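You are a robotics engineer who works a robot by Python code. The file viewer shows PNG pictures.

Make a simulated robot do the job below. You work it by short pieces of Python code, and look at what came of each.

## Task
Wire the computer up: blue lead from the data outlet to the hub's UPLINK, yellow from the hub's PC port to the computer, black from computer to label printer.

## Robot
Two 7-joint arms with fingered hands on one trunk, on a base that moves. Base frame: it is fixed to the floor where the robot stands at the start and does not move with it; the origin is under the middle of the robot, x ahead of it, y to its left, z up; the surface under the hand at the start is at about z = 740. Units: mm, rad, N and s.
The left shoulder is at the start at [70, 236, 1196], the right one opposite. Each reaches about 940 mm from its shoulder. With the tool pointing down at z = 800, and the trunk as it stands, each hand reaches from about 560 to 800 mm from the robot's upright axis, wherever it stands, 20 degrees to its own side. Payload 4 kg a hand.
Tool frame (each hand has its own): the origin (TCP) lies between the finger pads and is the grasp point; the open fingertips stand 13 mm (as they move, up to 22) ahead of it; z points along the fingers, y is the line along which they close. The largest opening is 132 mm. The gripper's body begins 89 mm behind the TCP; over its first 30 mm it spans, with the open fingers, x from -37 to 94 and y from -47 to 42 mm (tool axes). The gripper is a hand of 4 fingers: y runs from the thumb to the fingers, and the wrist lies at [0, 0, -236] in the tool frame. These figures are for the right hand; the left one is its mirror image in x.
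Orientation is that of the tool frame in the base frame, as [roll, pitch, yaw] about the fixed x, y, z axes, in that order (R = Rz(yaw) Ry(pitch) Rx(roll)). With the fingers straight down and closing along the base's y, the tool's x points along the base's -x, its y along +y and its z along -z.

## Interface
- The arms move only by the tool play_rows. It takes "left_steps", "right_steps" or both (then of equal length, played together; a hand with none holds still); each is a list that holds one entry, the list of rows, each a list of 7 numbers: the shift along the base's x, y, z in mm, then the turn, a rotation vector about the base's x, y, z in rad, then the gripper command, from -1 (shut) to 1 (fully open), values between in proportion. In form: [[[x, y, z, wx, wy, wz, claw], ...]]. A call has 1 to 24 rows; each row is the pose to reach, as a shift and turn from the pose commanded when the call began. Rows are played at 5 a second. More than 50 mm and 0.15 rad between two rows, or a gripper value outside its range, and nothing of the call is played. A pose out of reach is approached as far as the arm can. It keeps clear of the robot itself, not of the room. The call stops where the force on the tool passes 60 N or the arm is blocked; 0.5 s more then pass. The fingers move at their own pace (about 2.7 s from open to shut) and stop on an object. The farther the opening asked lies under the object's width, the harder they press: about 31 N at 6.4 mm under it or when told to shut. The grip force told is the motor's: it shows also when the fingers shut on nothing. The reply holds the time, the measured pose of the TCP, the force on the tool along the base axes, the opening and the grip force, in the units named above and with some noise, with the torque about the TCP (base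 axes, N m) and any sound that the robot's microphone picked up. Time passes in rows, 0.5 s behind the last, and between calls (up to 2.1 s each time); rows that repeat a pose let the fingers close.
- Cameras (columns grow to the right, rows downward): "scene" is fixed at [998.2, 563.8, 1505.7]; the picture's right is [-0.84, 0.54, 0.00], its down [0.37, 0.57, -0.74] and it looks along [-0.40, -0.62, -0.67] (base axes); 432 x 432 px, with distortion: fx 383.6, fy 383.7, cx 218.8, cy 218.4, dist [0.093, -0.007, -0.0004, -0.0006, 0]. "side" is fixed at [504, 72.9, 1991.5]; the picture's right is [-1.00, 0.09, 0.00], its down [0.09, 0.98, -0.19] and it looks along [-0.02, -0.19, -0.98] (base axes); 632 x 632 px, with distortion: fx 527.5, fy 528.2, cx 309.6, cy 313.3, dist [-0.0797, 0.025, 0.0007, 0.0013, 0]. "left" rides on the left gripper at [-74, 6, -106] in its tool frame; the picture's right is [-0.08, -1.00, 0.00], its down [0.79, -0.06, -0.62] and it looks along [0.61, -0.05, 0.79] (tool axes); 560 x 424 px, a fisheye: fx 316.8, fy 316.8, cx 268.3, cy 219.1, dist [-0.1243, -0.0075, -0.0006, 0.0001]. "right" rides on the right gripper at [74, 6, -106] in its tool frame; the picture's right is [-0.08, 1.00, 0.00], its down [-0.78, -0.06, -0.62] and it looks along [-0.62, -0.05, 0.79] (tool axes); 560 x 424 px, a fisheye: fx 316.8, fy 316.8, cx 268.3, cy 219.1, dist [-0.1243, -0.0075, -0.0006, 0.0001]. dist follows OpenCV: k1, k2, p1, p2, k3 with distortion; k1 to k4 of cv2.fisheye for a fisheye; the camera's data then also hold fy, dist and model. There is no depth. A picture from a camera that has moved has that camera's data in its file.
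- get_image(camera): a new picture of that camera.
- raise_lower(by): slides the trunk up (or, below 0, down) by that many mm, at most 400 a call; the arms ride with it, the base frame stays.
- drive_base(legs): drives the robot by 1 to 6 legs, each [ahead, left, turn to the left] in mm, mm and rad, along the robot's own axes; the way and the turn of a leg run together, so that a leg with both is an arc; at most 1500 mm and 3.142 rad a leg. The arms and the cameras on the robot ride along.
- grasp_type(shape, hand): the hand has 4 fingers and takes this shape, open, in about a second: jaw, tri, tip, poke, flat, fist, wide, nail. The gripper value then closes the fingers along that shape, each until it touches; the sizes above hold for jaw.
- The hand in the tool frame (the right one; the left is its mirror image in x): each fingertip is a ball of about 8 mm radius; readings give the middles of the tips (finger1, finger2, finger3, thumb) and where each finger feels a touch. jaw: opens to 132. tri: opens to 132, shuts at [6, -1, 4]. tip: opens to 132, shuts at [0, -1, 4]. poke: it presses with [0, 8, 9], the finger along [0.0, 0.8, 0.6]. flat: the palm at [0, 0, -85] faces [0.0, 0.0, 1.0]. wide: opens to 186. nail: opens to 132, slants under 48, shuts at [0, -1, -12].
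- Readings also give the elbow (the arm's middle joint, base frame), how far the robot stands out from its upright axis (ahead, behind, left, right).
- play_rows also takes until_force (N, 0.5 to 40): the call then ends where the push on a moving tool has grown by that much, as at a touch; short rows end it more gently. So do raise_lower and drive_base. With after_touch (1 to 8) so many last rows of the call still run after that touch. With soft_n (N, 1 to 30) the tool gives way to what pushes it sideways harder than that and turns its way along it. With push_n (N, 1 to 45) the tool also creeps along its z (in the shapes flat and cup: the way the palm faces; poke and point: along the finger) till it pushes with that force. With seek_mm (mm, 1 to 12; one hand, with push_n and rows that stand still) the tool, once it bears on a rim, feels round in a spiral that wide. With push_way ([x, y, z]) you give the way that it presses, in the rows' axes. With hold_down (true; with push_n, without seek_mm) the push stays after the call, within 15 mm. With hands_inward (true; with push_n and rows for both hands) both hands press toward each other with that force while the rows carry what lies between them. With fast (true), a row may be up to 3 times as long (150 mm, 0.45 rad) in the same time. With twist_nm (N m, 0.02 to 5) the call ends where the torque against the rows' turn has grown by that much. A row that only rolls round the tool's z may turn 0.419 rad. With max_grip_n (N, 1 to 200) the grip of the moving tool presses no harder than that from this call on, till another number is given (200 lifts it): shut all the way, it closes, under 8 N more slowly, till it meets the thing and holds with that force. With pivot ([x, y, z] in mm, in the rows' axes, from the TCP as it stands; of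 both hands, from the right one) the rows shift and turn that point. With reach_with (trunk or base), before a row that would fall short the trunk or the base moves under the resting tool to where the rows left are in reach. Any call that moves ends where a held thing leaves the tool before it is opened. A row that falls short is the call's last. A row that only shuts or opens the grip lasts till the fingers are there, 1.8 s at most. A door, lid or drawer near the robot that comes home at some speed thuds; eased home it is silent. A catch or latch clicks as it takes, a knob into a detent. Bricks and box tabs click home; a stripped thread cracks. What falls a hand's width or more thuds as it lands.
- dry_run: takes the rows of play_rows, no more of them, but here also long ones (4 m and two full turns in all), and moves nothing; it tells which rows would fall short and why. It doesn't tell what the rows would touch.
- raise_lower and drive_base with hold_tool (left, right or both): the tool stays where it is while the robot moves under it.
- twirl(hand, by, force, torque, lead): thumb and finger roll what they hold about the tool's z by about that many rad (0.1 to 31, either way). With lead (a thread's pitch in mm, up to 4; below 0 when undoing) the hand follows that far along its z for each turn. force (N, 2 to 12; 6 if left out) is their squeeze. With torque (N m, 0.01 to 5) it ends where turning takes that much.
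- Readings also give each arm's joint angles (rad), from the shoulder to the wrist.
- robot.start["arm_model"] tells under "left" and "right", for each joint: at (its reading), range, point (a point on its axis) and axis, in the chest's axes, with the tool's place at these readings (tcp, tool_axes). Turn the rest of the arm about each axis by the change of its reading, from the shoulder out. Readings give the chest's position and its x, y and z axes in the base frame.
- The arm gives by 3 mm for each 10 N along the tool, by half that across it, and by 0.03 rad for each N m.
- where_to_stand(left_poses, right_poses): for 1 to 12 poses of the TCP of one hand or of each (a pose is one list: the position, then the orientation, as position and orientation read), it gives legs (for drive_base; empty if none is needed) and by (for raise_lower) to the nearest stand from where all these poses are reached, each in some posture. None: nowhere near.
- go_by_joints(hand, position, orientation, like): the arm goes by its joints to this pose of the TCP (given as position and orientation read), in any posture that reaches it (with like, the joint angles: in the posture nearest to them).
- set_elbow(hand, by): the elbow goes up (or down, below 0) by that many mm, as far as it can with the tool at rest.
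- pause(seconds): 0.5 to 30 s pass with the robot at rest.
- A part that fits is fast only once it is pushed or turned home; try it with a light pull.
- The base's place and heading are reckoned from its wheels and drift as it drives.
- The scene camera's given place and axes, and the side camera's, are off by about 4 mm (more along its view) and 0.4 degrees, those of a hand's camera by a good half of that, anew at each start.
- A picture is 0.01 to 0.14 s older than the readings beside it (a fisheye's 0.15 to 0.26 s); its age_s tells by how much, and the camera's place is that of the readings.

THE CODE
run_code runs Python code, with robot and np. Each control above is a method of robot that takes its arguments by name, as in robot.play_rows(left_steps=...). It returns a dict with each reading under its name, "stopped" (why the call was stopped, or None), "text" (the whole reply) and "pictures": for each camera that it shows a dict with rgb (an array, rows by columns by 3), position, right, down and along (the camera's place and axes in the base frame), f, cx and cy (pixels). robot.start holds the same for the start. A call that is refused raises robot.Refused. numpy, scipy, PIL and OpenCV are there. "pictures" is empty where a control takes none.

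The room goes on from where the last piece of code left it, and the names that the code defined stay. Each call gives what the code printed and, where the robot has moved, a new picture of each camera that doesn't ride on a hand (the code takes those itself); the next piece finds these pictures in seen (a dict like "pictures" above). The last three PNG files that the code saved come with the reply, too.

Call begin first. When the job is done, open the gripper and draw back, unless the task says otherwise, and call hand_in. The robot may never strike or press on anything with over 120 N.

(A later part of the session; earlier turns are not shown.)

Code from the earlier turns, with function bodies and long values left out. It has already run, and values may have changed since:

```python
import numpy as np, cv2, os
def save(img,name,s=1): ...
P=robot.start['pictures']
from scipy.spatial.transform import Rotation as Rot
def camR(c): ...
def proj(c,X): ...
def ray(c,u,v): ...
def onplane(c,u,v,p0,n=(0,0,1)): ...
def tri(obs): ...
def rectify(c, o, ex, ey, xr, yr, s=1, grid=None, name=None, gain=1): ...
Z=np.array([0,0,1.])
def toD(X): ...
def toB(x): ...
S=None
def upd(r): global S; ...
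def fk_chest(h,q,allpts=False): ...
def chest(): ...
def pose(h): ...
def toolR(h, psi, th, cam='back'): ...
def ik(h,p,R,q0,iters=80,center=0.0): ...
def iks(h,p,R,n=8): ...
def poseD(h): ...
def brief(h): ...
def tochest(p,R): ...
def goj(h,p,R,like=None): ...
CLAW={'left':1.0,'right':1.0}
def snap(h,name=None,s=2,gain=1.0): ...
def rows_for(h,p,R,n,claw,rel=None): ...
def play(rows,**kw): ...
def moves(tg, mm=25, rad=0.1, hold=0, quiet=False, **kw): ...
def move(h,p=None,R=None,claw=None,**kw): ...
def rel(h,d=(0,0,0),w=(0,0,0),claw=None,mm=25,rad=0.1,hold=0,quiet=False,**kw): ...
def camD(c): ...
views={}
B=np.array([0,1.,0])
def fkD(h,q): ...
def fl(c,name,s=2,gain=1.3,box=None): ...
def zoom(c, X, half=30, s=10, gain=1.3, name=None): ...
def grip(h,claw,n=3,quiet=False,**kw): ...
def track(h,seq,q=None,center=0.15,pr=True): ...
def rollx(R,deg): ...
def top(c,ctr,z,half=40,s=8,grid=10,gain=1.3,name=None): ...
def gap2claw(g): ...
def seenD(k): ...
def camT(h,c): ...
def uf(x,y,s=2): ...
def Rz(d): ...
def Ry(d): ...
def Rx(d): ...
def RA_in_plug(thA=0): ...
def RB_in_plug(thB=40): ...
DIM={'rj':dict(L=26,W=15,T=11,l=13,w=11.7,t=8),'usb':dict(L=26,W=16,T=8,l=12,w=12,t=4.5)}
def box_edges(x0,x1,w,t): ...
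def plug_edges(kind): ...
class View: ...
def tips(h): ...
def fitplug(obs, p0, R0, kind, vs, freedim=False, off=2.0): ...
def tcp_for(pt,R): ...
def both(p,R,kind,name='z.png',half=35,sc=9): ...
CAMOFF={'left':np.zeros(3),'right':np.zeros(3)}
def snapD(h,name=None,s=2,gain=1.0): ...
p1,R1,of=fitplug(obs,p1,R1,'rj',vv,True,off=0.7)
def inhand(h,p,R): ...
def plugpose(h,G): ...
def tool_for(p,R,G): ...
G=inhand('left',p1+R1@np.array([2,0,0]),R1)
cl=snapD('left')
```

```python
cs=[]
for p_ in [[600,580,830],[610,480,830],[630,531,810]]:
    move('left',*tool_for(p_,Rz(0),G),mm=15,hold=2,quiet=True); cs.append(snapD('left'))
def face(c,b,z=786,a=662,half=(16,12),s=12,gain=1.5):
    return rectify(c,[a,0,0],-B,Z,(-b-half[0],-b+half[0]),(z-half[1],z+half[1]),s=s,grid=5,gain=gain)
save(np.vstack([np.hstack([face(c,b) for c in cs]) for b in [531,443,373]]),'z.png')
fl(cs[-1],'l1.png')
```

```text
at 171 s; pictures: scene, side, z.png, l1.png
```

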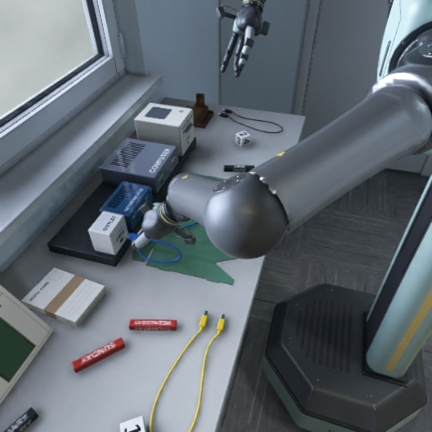

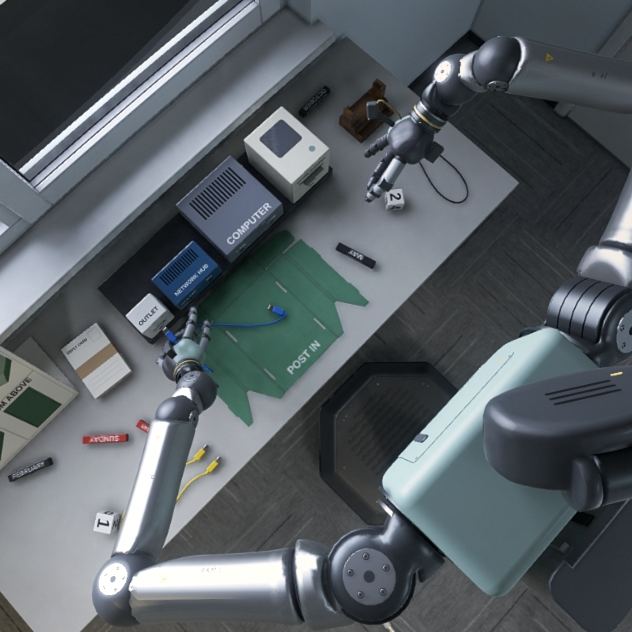

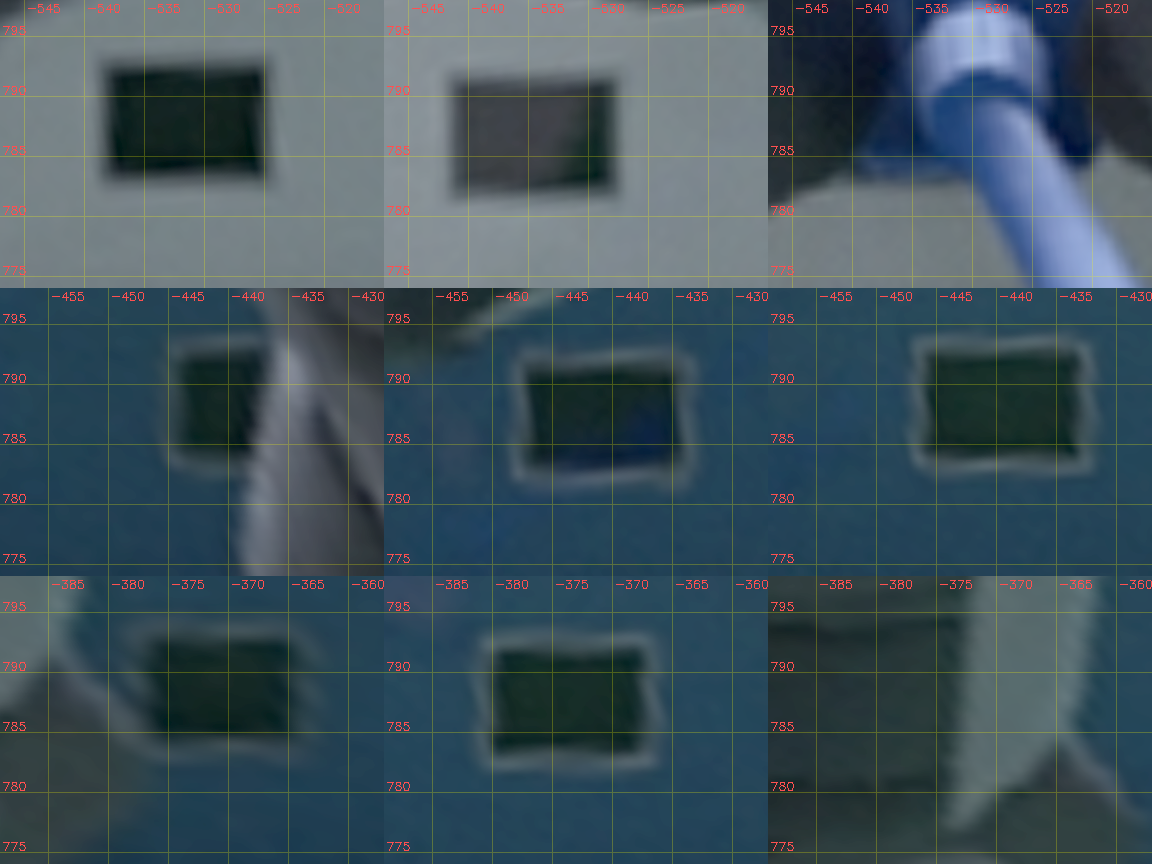

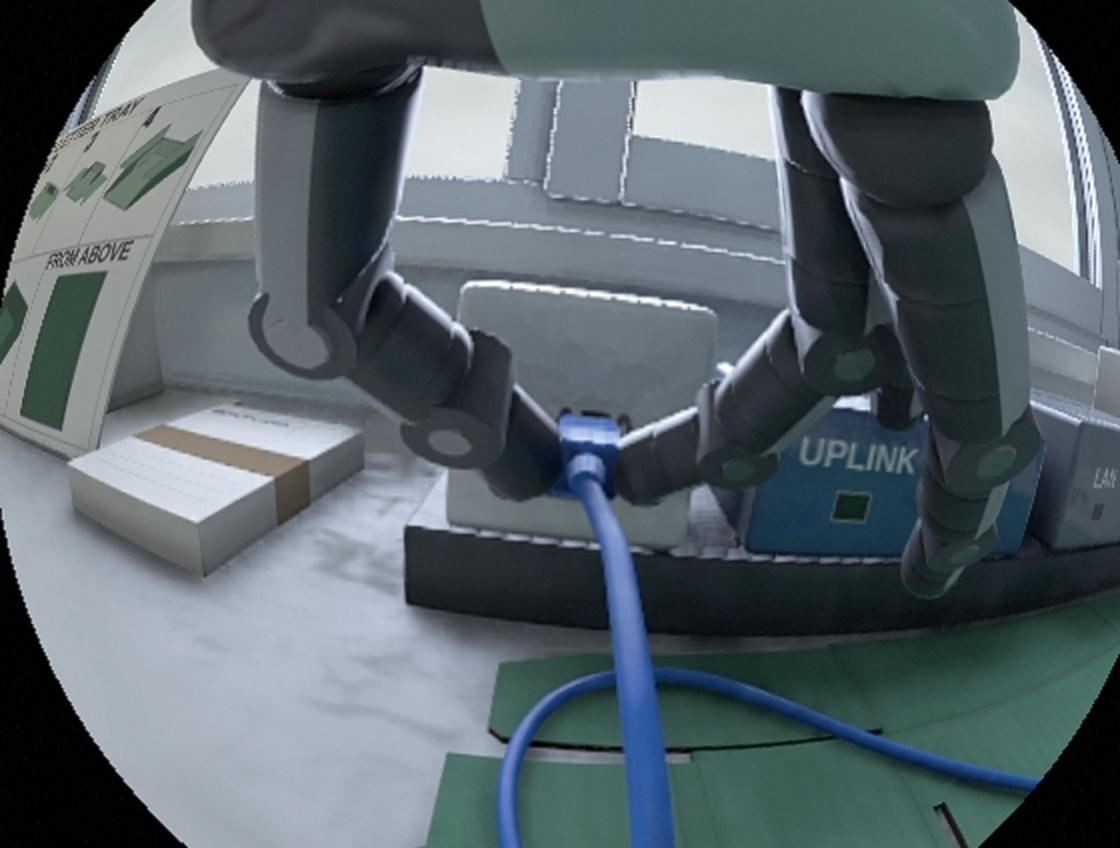

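```python
def fobs(c,b,x,y,z=786,a=662,half=(16,12),s=12):
    return (c,)+tuple(proj(c,np.array([a,b+half[0]-x/s,z+half[1]-y/s])))
print(tri([fobs(cs[0],531,186,122),fobs(cs[1],531,150,136)]))
print(tri([fobs(cs[1],443,219,130),fobs(cs[2],443,234,117)]))
print(tri([fobs(cs[0],373,222,116),fobs(cs[1],373,184,126)]))
print([c['position'] for c in cs])
pp,RR=plugpose('left',G); print(pp,Rot.from_matrix(RR).as_euler('xyz',degrees=True))
c=snapD('left')
v=View(c,pp-RR[:,0]*15,18,18,gain=1.8,up=RR[:,2]); raw=v.im.copy(); v.draw(plug_edges('rj'),pp,RR)
save(np.hstack([raw,v.im]),'z.png')
```

```text
(array([655.91, 532.99, 789.65]), [0.52, 0.52])
(array([657.22, 441.91, 789.45]), [0.37, 0.37])
(array([654.76, 377.76, 790.75]), [0.36, 0.36])
[array([452.23, 584.9 , 869.45]), array([459.75, 485.7 , 867.24]), array([481.26, 536.42, 848.04])]
[631.13 530.83 809.66] [-0.27 -0.32 -0.23]
at 171 s; pictures: z.png
```

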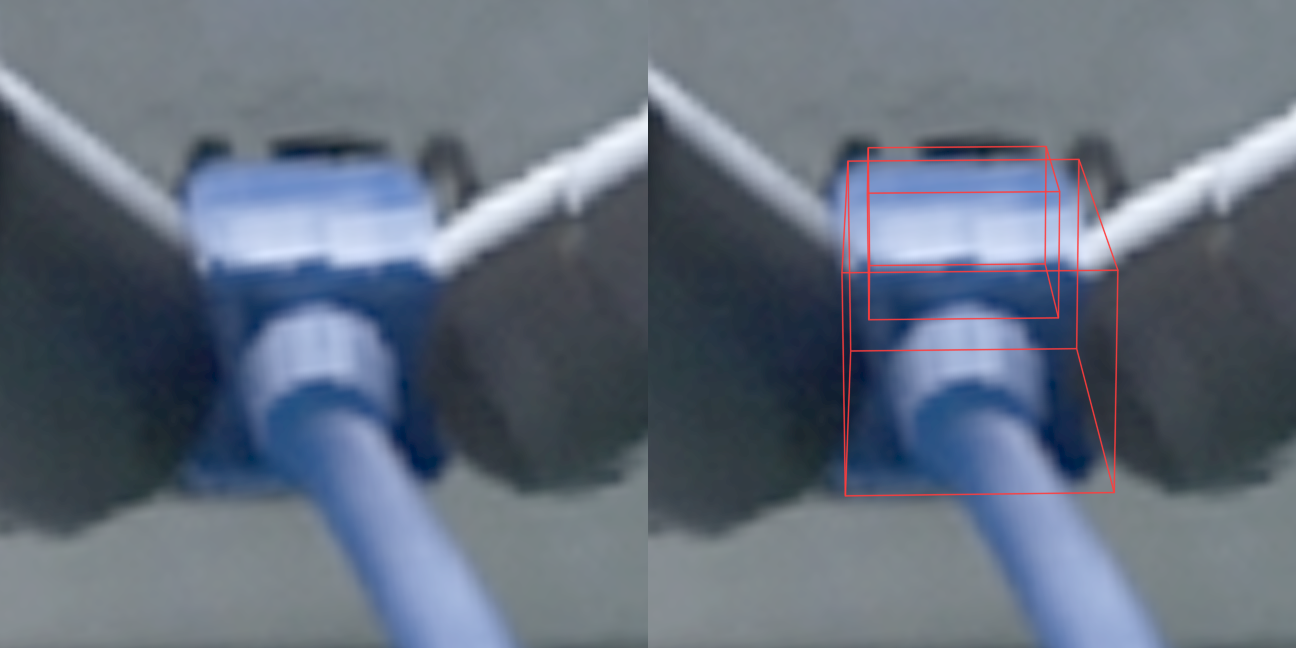

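```python
G=inhand('left',pp+RR@np.array([0,0.7,0]),RR@Rx(-1.3))
SOCK={'data':np.array([656,533.0,789.6]),'up':np.array([656,442.3,789.6]),'pc':np.array([656,376.5,789.6])}
def pstat(h='left'):
    pp,RR=plugpose(h,G); F=S.get(h+'_mean force',S[h+'_wrist_force'])
    print('plug',pp.round(1),Rot.from_matrix(RR).as_euler('xyz',degrees=True).round(1),'F',toD(F).round(1),'T',toD(S[h+'_ft_torque']).round(2),'gap',S[h+'_finger_gap'],S[h+'_grasp_force'],S.get(h+'_touch'),{k:S[k] for k in S if 'sound' in k or 'hear' in k},S['stopped'])
s=SOCK['data']
move('left',*tool_for(s-[22,0,0],np.eye(3),G),mm=10,hold=2,quiet=True); pstat()
move('left',*tool_for(s-[16,0,0],np.eye(3),G),mm=5,hold=3,quiet=True); pstat()
rel('left',[10,0,0],mm=1.5,until_force=3,quiet=True); pstat()
c=snapD('left'); pp,RR=plugpose('left',G)
v=View(c,pp-RR[:,0]*15,25,12,gain=1.8,up=Z); raw=v.im.copy(); v.draw(plug_edges('rj'),pp,RR).draw(box_edges(0,0,13,9),s,col=(0,255,0))
save(np.hstack([raw,v.im]),'z.png')
```

```text
plug [634.7 533.9 789. ] [-0.  -0.1  0.2] F [0.3 0.2 0.1] T [-0.01  0.01  0.01] gap 12.2 23.4 [None, [-0.1, 7.7, 4.7], None, [-0.8, -7.0, 3.0]] {} None
plug [640.1 531.6 791. ] [-0.  -0.1  0.2] F [-0.1  0.1  0. ] T [ 0.01  0.02 -0.04] gap 12.2 23.1 [None, [-0.2, 7.2, 3.5], None, [-0.2, -6.6, 3.1]] {} None
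left pos [620.3 532.  795. ] z [ 0.64 -0.06 -0.76] y [-0.05 -1.    0.04] F [ 0.1  0.3 -0.9] gap 12.5 grip 29.9 q [ 1.32  0.91 -1.98  1.79 -0.34 -0.67  0.48] elb [ 295.  773. 1189.] stop stopped in row 7 (left hand): the force on the tool changed by as much as was asked; the commanded pose now lies on the row's line, as far along as the tool got
plug [644.8 533.2 791.3] [-0.  -0.1  0.2] F [ 0.1  0.3 -0.9] T [0.05 0.05 0.03] gap 12.5 29.9 [None, [-0.2, 8.6, 3.3], None, [-0.3, -6.9, 3.5]] {} stopped in row 7 (left hand): the force on the tool changed by as much as was asked; the commanded pose now lies on the row's line, as far along as the tool got
at 175 s; pictures: scene, side, z.png
```

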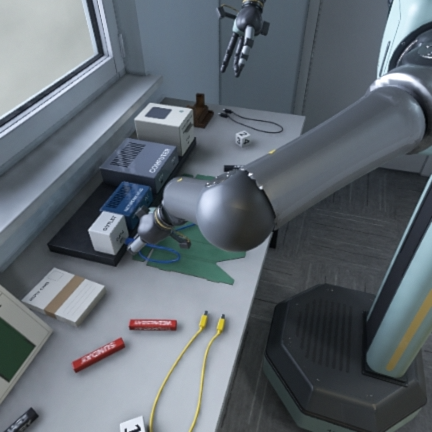

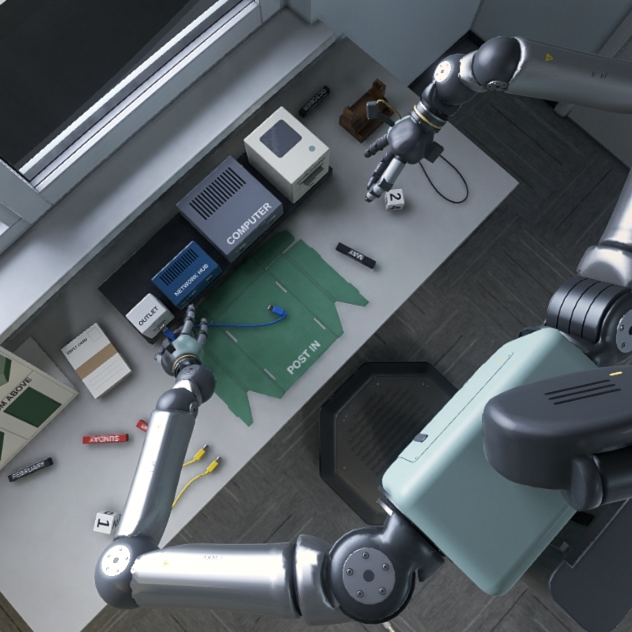

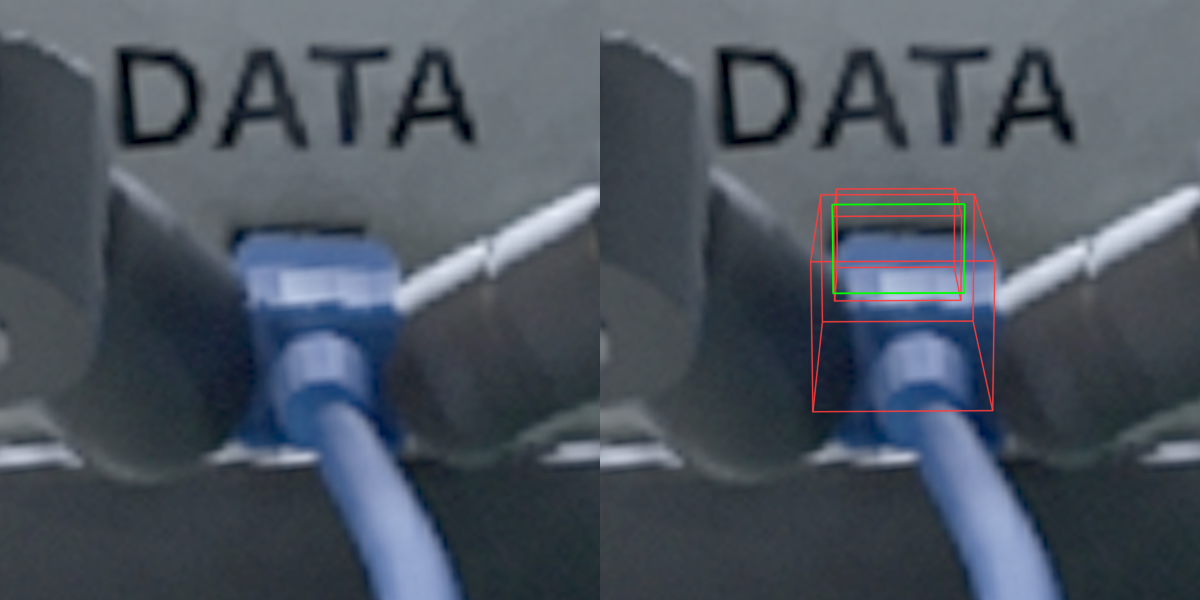

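```python
def look(s,kind='rj',h='left',name='z.png',t=1.0):
    upd(robot.pause(seconds=t)); pstat(h)
    c=snapD(h); pp,RR=plugpose(h,G)
    v=View(c,pp-RR[:,0]*15,25,12,gain=1.8,up=Z); raw=v.im.copy(); v.draw(plug_edges(kind),pp,RR).draw(box_edges(0,0,13,9 if kind=='rj' else 5.5),s,col=(0,255,0))
    save(np.hstack([raw,v.im]),name); return c
for i in range(3):
    upd(robot.pause(seconds=0.5)); pstat()
c=look(s); print(S['left_fingertips'], camT('left',c)['position'])
```

```text
plug [644.6 533.2 791.3] [-0.  -0.1  0.2] F [-0.  -0.5  0.2] T [0.02 0.06 0.04] gap 12.5 29.4 [None, [0.1, 7.4, 5.1], None, [0.1, -6.4, 2.8]] {} None
plug [644.6 533.2 791.3] [-0.  -0.1  0.2] F [ 0.  -0.   0.1] T [0.01 0.01 0.01] gap 12.5 29.9 [None, [0.0, 7.4, 3.5], None, [0.6, -7.0, 2.4]] {} None
plug [644.6 533.2 791.3] [-0.  -0.1  0.2] F [-0.3  0.2  0.1] T [-0.01  0.05 -0.02] gap 12.5 30.1 [None, [-0.2, 7.7, 4.5], None, [0.4, -6.6, 2.1]] {} None
plug [644.6 533.2 791.3] [-0.  -0.1  0.2] F [-0.3  0.  -0. ] T [-0.01  0.01  0.02] gap 12.5 30.3 [None, [0.3, 8.0, 4.0], None, [0.5, -7.1, 2.1]] {} None
[[-23.2, 77.6, 4.4], [0.5, 12.9, 3.6], [23.3, 77.8, 3.9], [-0.4, -13.3, 2.4]] [ -74.8     4.55 -104.39]
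at 178 s; pictures: scene, side, z.png
```

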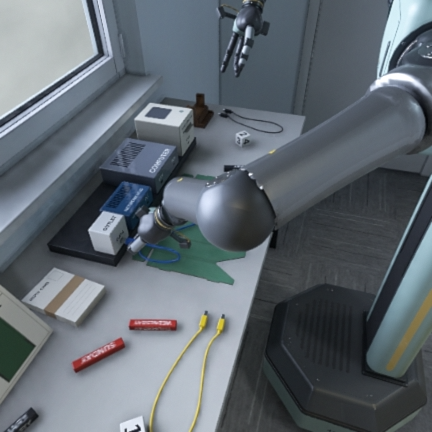

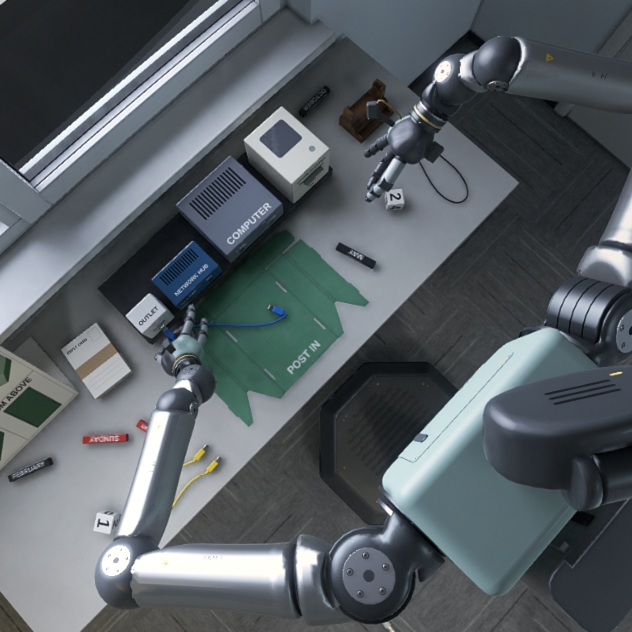

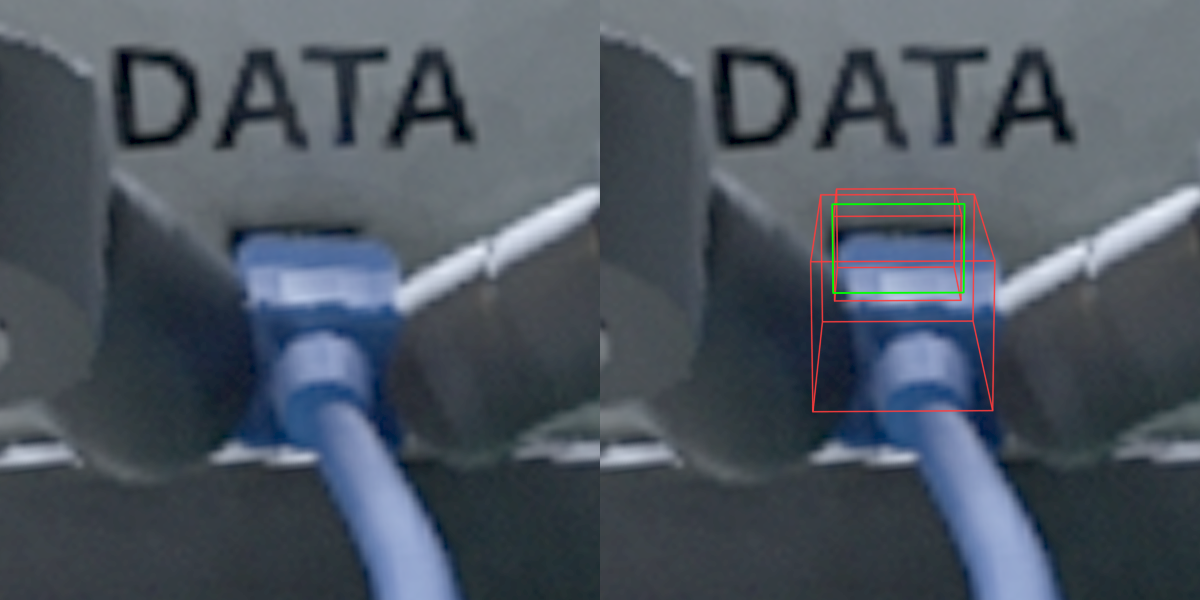

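```python
NOM={'left':np.array([-74.,6,-106]),'right':np.array([74.,6,-106])}
RCT={}
for h in ['left','right']:
    cc=P[h]; Rh=Rot.from_euler('xyz',robot.start[h+'_orientation']).as_matrix(); 
    sg=1 if h=='right' else -1
    M=np.array([[-0.0785,sg*0.9969,0],[-sg*0.7845,-0.0618,-0.617],[-sg*0.615,-0.0484,0.787]]); u,s_,vt=np.linalg.svd(M); RCT[h]=u@vt
    print(camR(cc)@Rh-RCT[h])
def poseC(h,c):
    R=camR(c).T@RCT[h]; return c['position']-R@(NOM[h]+CAMOFF[h]),R
def cmp(h='left'):
    c=snapD(h); p,R=poseC(h,c); p2,R2=poseD(h); print('cam',p,Rot.from_matrix(R).as_euler('xyz',degrees=True),'tcp',p2,Rot.from_matrix(R2).as_euler('xyz',degrees=True)); return c
cmp()
for d in [[-3,0,0],[0,1.5,-0.7],[-3,0,0],[0,0,3],[0,0,-3],[3,0,0]]:
    rel('left',d,hold=2,quiet=True); print(d); c=cmp()
```

```text
[[-0.  0.  0.]
 [-0. -0. -0.]
 [ 0.  0. -0.]]
[[ 0.  0. -0.]
 [ 0.  0. -0.]
 [-0.  0. -0.]]
cam [620.1  530.78 791.75] [177.15 -40.06  -1.13] tcp [620.14 531.95 795.  ] [176.99 -40.16  -0.95]
[-3, 0, 0]
cam [617.82 531.73 794.12] [177.05 -40.18  -1.04] tcp [617.96 530.   793.7 ] [177.1  -40.22  -1.01]
[0, 1.5, -0.7]
cam [617.86 532.5  793.15] [177.07 -40.24  -1.07] tcp [618.65 532.82 792.8 ] [177.1  -40.22  -1.06]
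[-3, 0, 0]
cam [615.72 532.02 792.95] [177.17 -40.14  -1.16] tcp [616.29 532.2  792.5 ] [177.1  -40.22  -1.06]
[0, 0, 3]
cam [615.8  531.51 796.57] [177.04 -40.1   -1.06] tcp [614.37 533.04 797.1 ] [177.1  -40.22  -1.06]
[0, 0, -3]
cam [616.32 532.98 792.43] [177.11 -40.    -1.12] tcp [615.81 532.87 793.3 ] [177.22 -40.16  -1.01]
[3, 0, 0]
cam [618.7  533.52 793.85] [176.99 -40.1   -0.96] tcp [617.65 532.88 792.6 ] [176.93 -40.28  -1.01]
at 182 s; pictures: scene, side
```

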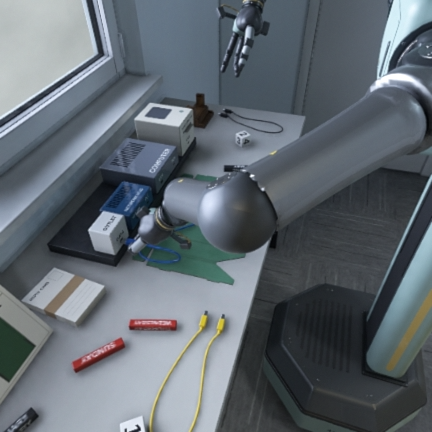

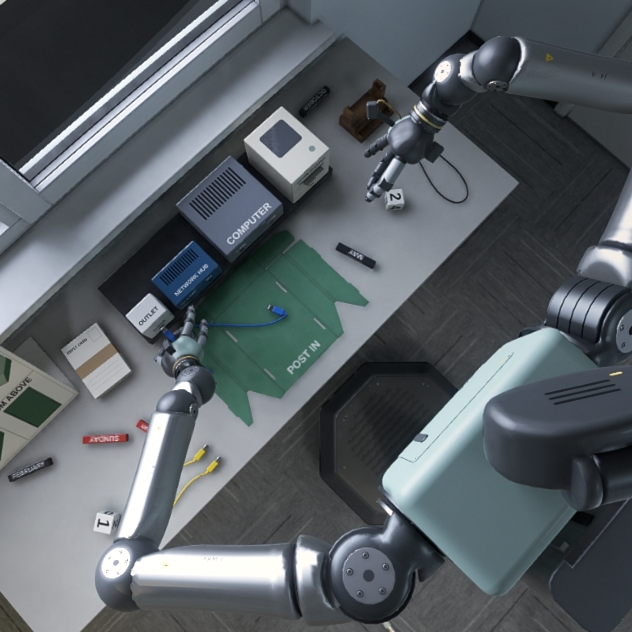

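```python
def gray(im): return im.astype(np.float32).mean(2)
def subpix(m):
    _,mx,_,(x,y)=cv2.minMaxLoc(m); dx=dy=0
    if 0<x<m.shape[1]-1: dx=0.5*(m[y,x-1]-m[y,x+1])/(m[y,x-1]-2*mx+m[y,x+1])
    if 0<y<m.shape[0]-1: dy=0.5*(m[y-1,x]-m[y+1,x])/(m[y-1,x]-2*mx+m[y+1,x])
    return x+dx,y+dy,mx
def findsock(c,a,b,z,hh=9,rng_=7,s=6):
    im=gray(rectify(c,[a,b,z],-B,Z,(-9-rng_,9+rng_),(-7-rng_,7+rng_),s=s))
    xs=np.arange(-9,9,1/s); ys=np.arange(7,-7,-1/s)
    T=-(np.clip(6.5-np.abs(xs)[None,:]+0.5,0,1)*np.clip(hh/2-np.abs(ys)[:,None]+0.5,0,1)).astype(np.float32)
    x,y,m=subpix(cv2.matchTemplate(im,T,cv2.TM_CCOEFF_NORMED))
    return np.array([a,b-(x/s-rng_),z-(y/s-rng_)]),m
names=['data','up','pc','lan','usb','prn']; b0=dict(zip(names,[531,443,374,272,171,41]))
REF={}
for i,n in enumerate(names):
    ob=[]
    for k in names:
        X,m=findsock(views[k],660,b0[n],786.5,9 if i<4 else 5.5)
        if m>0.7 and abs(views[k]['position'][1]-b0[n])<190: ob.append((views[k],)+tuple(proj(views[k],X)))
    print(n,len(ob),tri(ob) if len(ob)>1 else None, findsock(views[n],660,b0[n],786.5,9 if i<4 else 5.5))
```

```text
data 2 (array([656.42, 530.09, 787.73]), [0.0, 0.0]) (array([660.  , 530.45, 786.51]), 0.9636403322219849)
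up 3 (array([655.85, 438.09, 788.5 ]), [0.67, 0.44, 0.43]) (array([660.  , 438.01, 787.78]), 0.8548812866210938)
pc 2 (array([654.32, 373.28, 789.46]), [0.42, 0.42]) (array([660.  , 373.76, 787.11]), 0.8580694794654846)
lan 1 None (array([660.  , 271.46, 787.17]), 0.9707076549530029)
usb 3 (array([658.54, 171.31, 787.93]), [0.52, 0.36, 0.5]) (array([660.  , 171.06, 787.37]), 0.9785745143890381)
prn 1 None (array([660.  ,  35.73, 787.61]), 0.9567497968673706)
at 182 s; pictures: none, as the robot has not moved
```

```python
AF=656.5; TS=6
for i,n in enumerate(names):
    X,m=findsock(views[n],AF,b0[n],788,9 if i<4 else 5.5)
    REF[n]=gray(rectify(views[n],X,-B,Z,(-17,17),(10,25),s=TS)); print(n,X,m)
def sock_by_label(c,n,guess,r=9):
    im=gray(rectify(c,guess,-B,Z,(-17-r,17+r),(10-r,25+r),s=TS))
    x,y,m=subpix(cv2.matchTemplate(im,REF[n],cv2.TM_CCOEFF_NORMED))
    return np.array([guess[0],guess[1]-(x/TS-r),guess[2]-(y/TS-r)]),m
def plugC(h,c):
    p,R=poseC(h,c); return p+R@G[0],R@G[1]
def look(n,kind='rj',h='left',name='z.png',t=0.5,pic=True):
    if t: upd(robot.pause(seconds=t))
    c=snapD(h); pp,RR=plugC(h,c); s,m=sock_by_label(c,n,SOCK[n])
    nose=pp+RR[:,0]*DIM[kind]['l']
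    print('plug',pp.round(1),Rot.from_matrix(RR).as_euler('xyz',degrees=True).round(1),'sock',s.round(1),round(m,2),'sock-nose',(s-nose).round(1),'F',toD(S.get(h+'_mean force',S[h+'_wrist_force'])).round(1))
    if pic:
        v=View(c,pp-RR[:,0]*15,25,12,gain=1.8,up=Z); raw=v.im.copy(); v.draw(plug_edges(kind),pp,RR).draw(box_edges(0,0,13,9 if kind=='rj' else 5.5),s,col=(0,255,0))
        save(np.hstack([raw,v.im]),name)
    return s-nose
d=look('data')
```

```text
data [656.5 530.1 787.7] 0.9745889902114868
up [656.5  437.9  788.97] 0.8116811513900757
pc [656.5  373.49 788.29] 0.8198674917221069
lan [656.5  271.15 788.35] 0.9523103833198547
usb [656.5  170.82 788.57] 0.969125509262085
prn [656.5   35.49 788.8 ] 0.9700610637664795
plug [643.1 534.7 790.2] [-0.  -0.   0.2] sock [656.  534.3 789.6] 0.93 sock-nose [-0.1 -0.4 -0.7] F [-0.1 -0.2 -0.1]
at 182 s; pictures: scene, side, z.png
```

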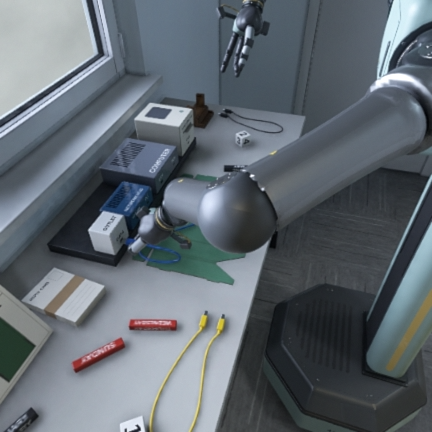

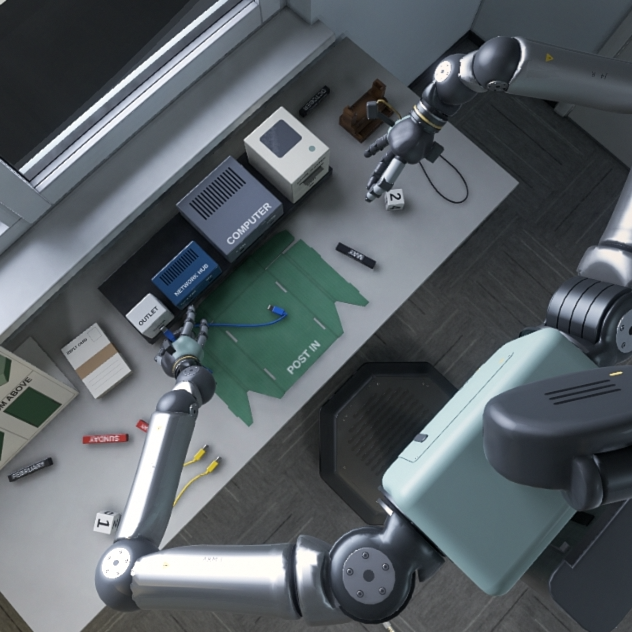

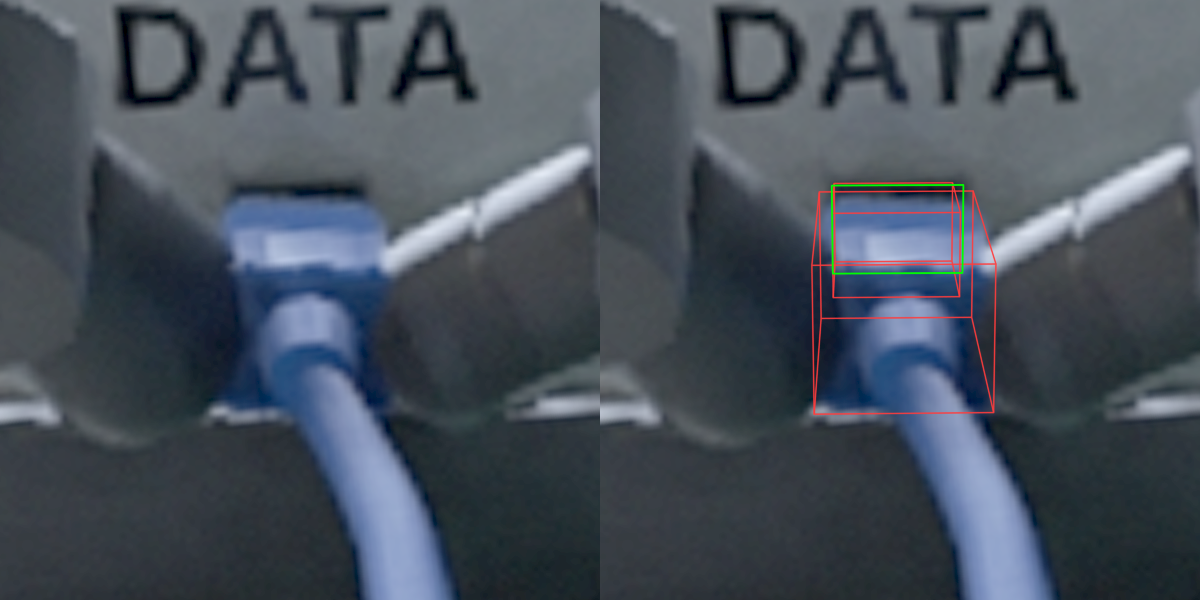

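```python
rel('left',[0,-0.3,-0.2],quiet=True)
rel('left',[12,0,0],mm=1,until_force=6,quiet=True); pstat()
d=look('data')
```

```text
left pos [624.8 531.3 793.1] z [ 0.65 -0.06 -0.76] y [-0.05 -1.    0.04] F [-0.6  1.2  0.9] gap 12.6 grip 30.2 q [ 1.32  0.9  -1.96  1.78 -0.35 -0.67  0.47] elb [ 293.  774. 1185.] stop stopped in row 12 (left hand): the force on the tool changed by as much as was asked; the commanded pose now lies on the row's line, as far along as the tool got
plug [649.3 532.5 789.4] [-0.1 -0.2  0.2] F [-0.6  1.2  0.9] T [-0.04  0.    0.04] gap 12.6 30.2 [None, [0.3, 8.1, 3.7], None, [0.5, -7.2, 2.9]] {} stopped in row 12 (left hand): the force on the tool changed by as much as was asked; the commanded pose now lies on the row's line, as far along as the tool got
plug [649.2 531.6 789.5] [-0.1 -0.2  0.1] sock [656.  532.  789.6] 0.92 sock-nose [-6.2  0.4  0. ] F [-0.5  1.1  0.7]
at 186 s; pictures: scene, side, z.png
```

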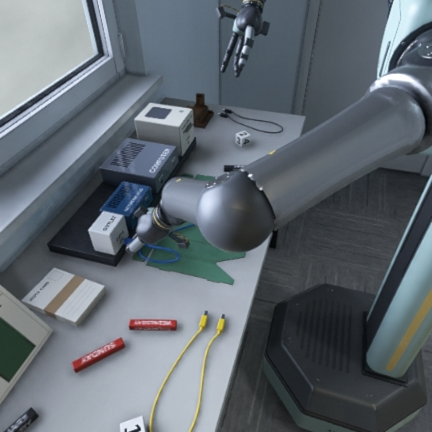

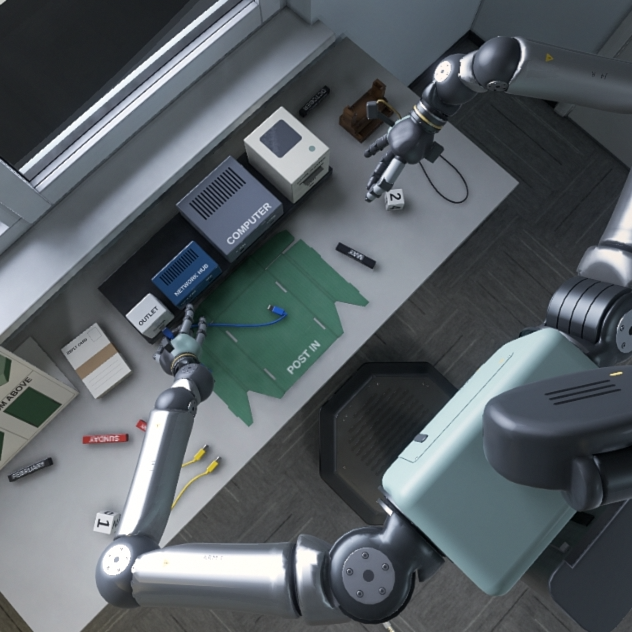

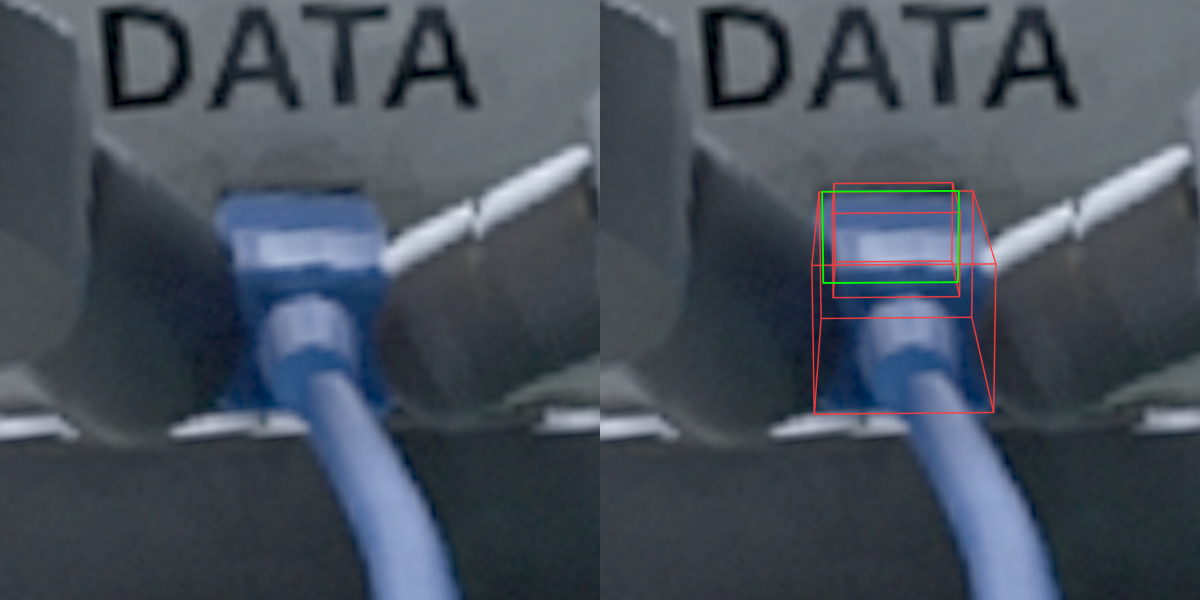

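```python
def push(h,F,n=8,way=(1,0,0),**kw):
    r=play({h:[[0,0,0,0,0,0,CLAW[h]]]*n},push_n=F,push_way=toB(way).tolist(),**kw); pstat(h); return r
r=push('left',10); print([l for l in r['text'].split('\n') if not l.startswith(('left_','right_'))])
```

```text
plug [652.1 533.2 788.1] [-0.   0.2  0.1] F [-7.7  1.3  1.6] T [-0.05 -0.01  0.05] gap 12.9 29.9 [None, [0.2, 6.6, 3.7], None, [0.0, -6.7, 2.4]] {} None
['clock: 187.9', "left joints allow a turn about the tool's z of: [3.84, -4.712]", 'trunk travel left (down, up): [-737.0, 203.0]', 'robot x, y, heading: [215.6, 184.2, -0.862]', 'stands out: [658.0, 288.0, 568.0, 636.0]', 'chest position: [215.7, 181.9, 1256.7]', 'chest axes: [[0.6507, -0.7594, -0.0018], [0.7594, 0.6507, 0.0002], [0.001, -0.0015, 1.0]]']
at 188 s; pictures: scene, side
```

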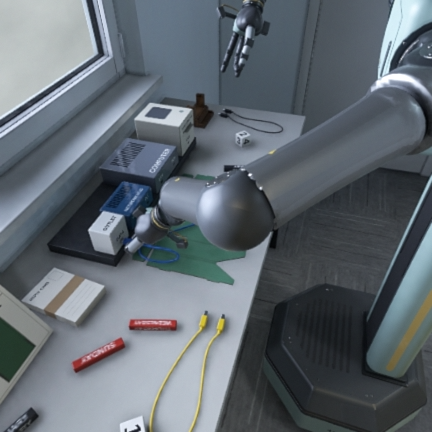

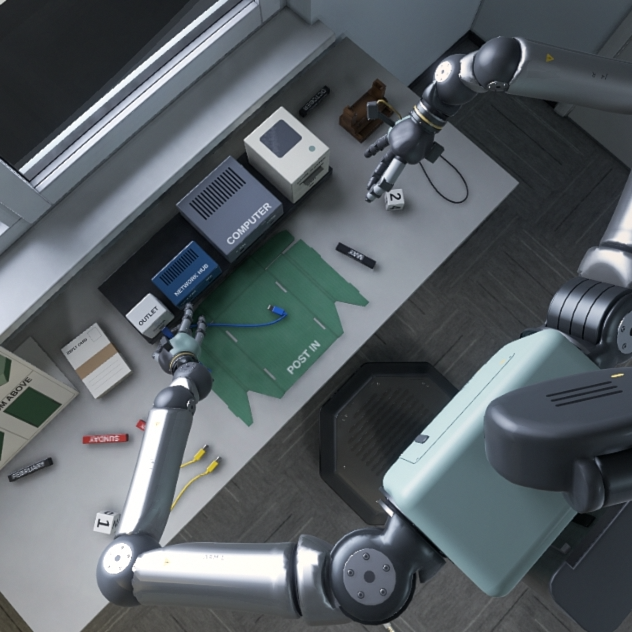

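```python
for i in range(3):
    r=push('left',13,n=5)
    t=S.get('left_touch')
    if t and (t[0] is not None or t[2] is not None): break
print([l for l in r['text'].split('\n') if not l.startswith(('left_','right_'))][:3])
```

```text
plug [652.5 534.  788.3] [-0.2  0.1  0. ] F [-11.5   2.2   2.1] T [-0.03 -0.    0.04] gap 13.0 29.6 [None, [0.4, 7.2, 3.9], None, [0.6, -7.4, 1.4]] {} None
plug [653.  534.1 788.3] [-0.   0.4  0.1] F [-12.4   1.6   2.7] T [-0.03  0.03  0.03] gap 13.0 30.1 [None, [0.7, 6.8, 3.3], None, [-0.4, -7.6, 1.8]] {} None
plug [654.9 533.1 788.2] [-0.   0.4  0.1] F [-12.7   1.9   1.9] T [-0.04 -0.02  0.03] gap 13.0 29.9 [None, [-0.1, 7.4, 4.0], None, [0.0, -7.0, 1.8]] {} None
['clock: 191.7', "left joints allow a turn about the tool's z of: [3.84, -4.712]", 'trunk travel left (down, up): [-737.0, 203.0]']
at 192 s; pictures: scene, side
```

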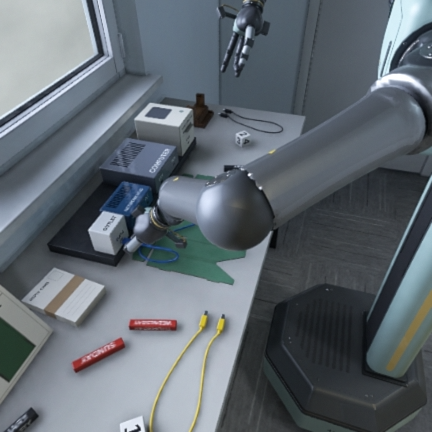

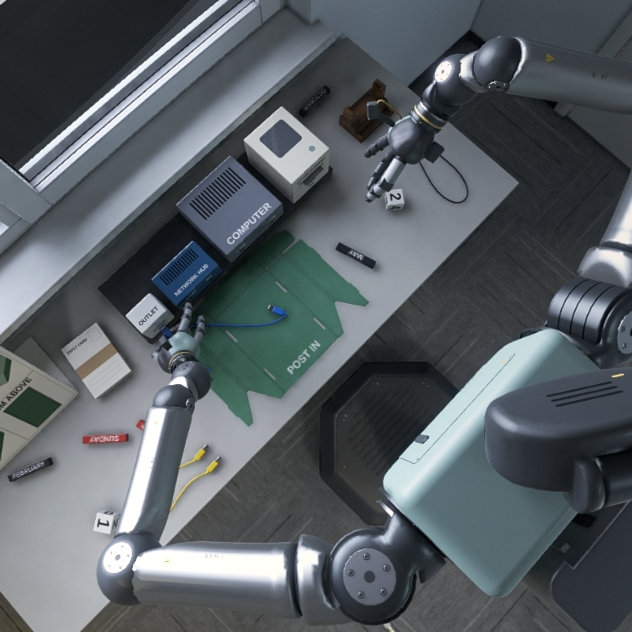

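```python
d=look('data'); print(S['left_fingertips'])
r=push('left',16,n=8); r=push('left',16,n=8)
print([l for l in r['text'].split('\n') if not l.startswith(('left_','right_'))][:3])
d=look('data',name='z2.png'); print(S['left_fingertips'])
```

```text
plug [654.3 531.6 789.2] [-0.1  0.2 -0. ] sock [656.  531.9 790.2] 0.9 sock-nose [-11.3   0.3   1.1] F [-12.3   1.3   1.7]
[[-23.2, 77.6, 4.4], [0.5, 12.9, 3.6], [23.3, 77.8, 3.9], [-0.4, -13.3, 2.4]]
plug [655.5 533.1 787.7] [-0.   0.4  0.1] F [-15.3   2.    3.1] T [-0.04 -0.    0.04] gap 13.1 30.2 [None, [0.4, 7.2, 3.7], None, [-0.6, -7.1, 1.6]] {} None
plug [655.3 533.9 789.2] [-0.   0.4  0.1] F [-15.7   2.2   3.4] T [-0.07  0.02  0.05] gap 13.1 30.1 [None, [0.2, 7.6, 4.5], None, [-0.3, -7.2, 1.2]] {} None
['clock: 195.7', "left joints allow a turn about the tool's z of: [3.84, -4.712]", 'trunk travel left (down, up): [-737.0, 203.0]']
plug [655.8 533.7 786.7] [ 0.1  0.4 -0. ] sock [656.  534.  788.5] 0.9 sock-nose [-12.8   0.3   1.9] F [-15.7   2.2   3.3]
[[-23.2, 77.6, 4.4], [0.5, 12.9, 3.6], [23.3, 77.8, 3.9], [-0.4, -13.3, 2.4]]
at 196 s; pictures: scene, side, z.png, z2.png
```

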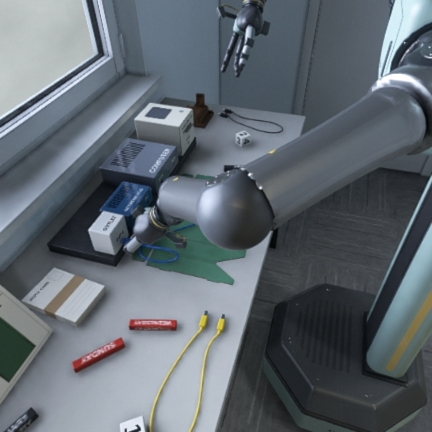

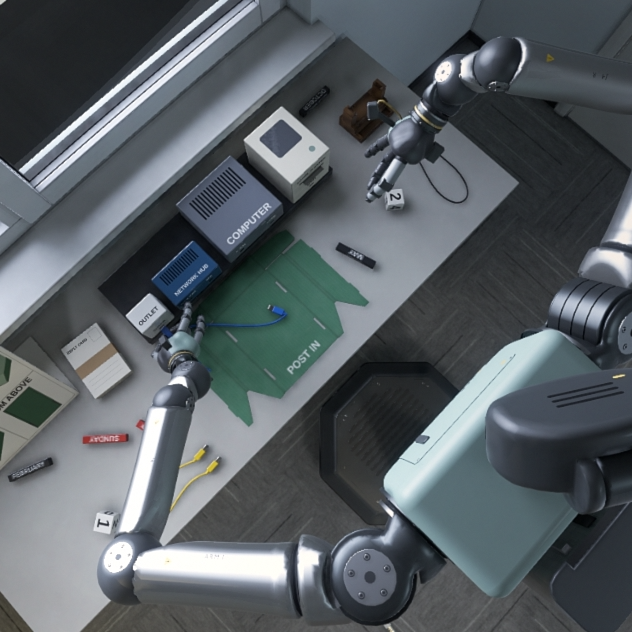

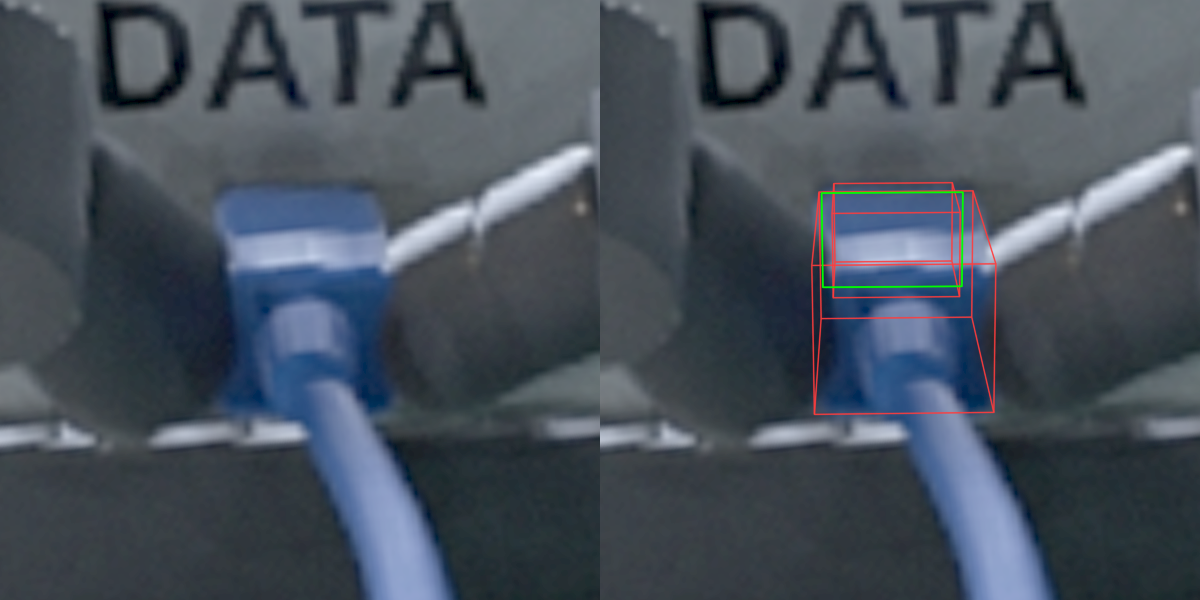

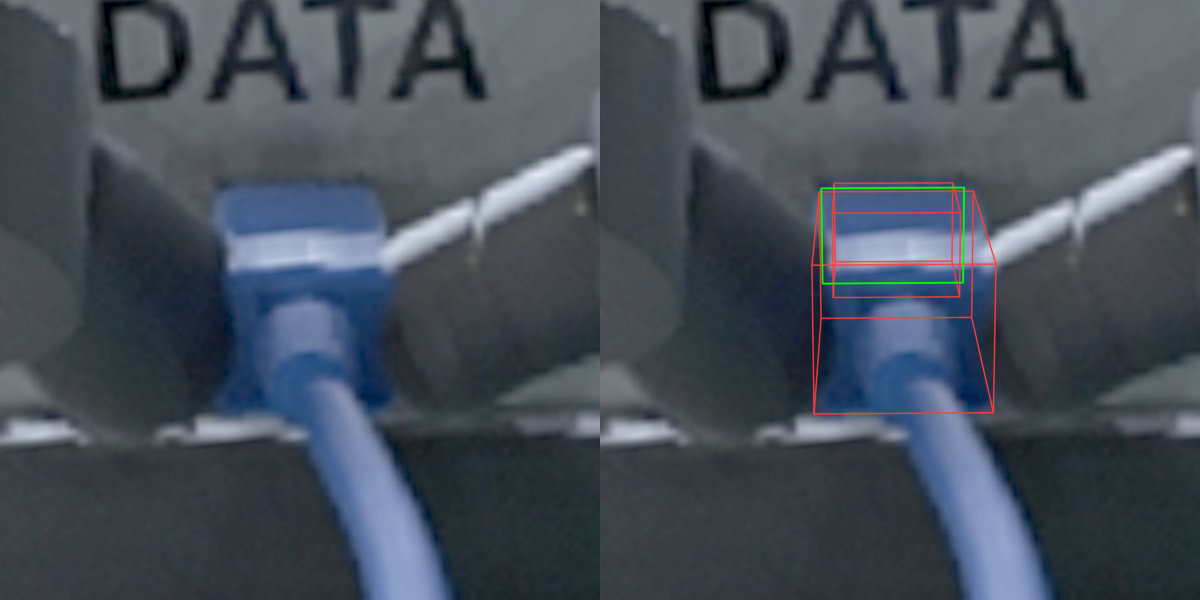

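```python
rel('left',[0,0.4,1.3],hold=2,quiet=True); pstat()
r=push('left',20,n=8); 
print([l for l in r['text'].split('\n') if not l.startswith(('left_','right_'))][:3])
r=push('left',20,n=5); 
d=look('data')
```

```text
plug [658.4 533.9 788.8] [-0.   0.4  0.1] F [-10.9   0.9   1.6] T [-0.04  0.02  0.02] gap 13.1 30.1 [None, [-0.2, 6.8, 4.2], None, [0.1, -7.1, 2.2]] {'heard': 'snap'} None
plug [660.  533.6 787.4] [ 0.1  0.6 -0.1] F [-17.8   1.4   2.8] T [ 0.01  0.04 -0.03] gap 13.6 30.0 [None, [-0.7, 8.2, 4.1], None, [0.1, -7.1, 2.3]] {} None
['clock: 198.7', "left joints allow a turn about the tool's z of: [3.84, -4.712]", 'trunk travel left (down, up): [-737.0, 203.0]']
plug [660.  533.6 787.4] [ 0.1  0.6 -0.1] F [-20.2   1.5   3.5] T [-0.02  0.03 -0.04] gap 13.6 30.4 [None, [-0.5, 8.1, 3.9], None, [0.3, -7.0, 1.7]] {} None
plug [658.8 533.4 788.4] [ 0.1  0.6 -0.2] sock [656.  533.4 789.2] 0.88 sock-nose [-15.8   0.    1. ] F [-20.2   1.6   2.9]
at 200 s; pictures: scene, side, z.png
```

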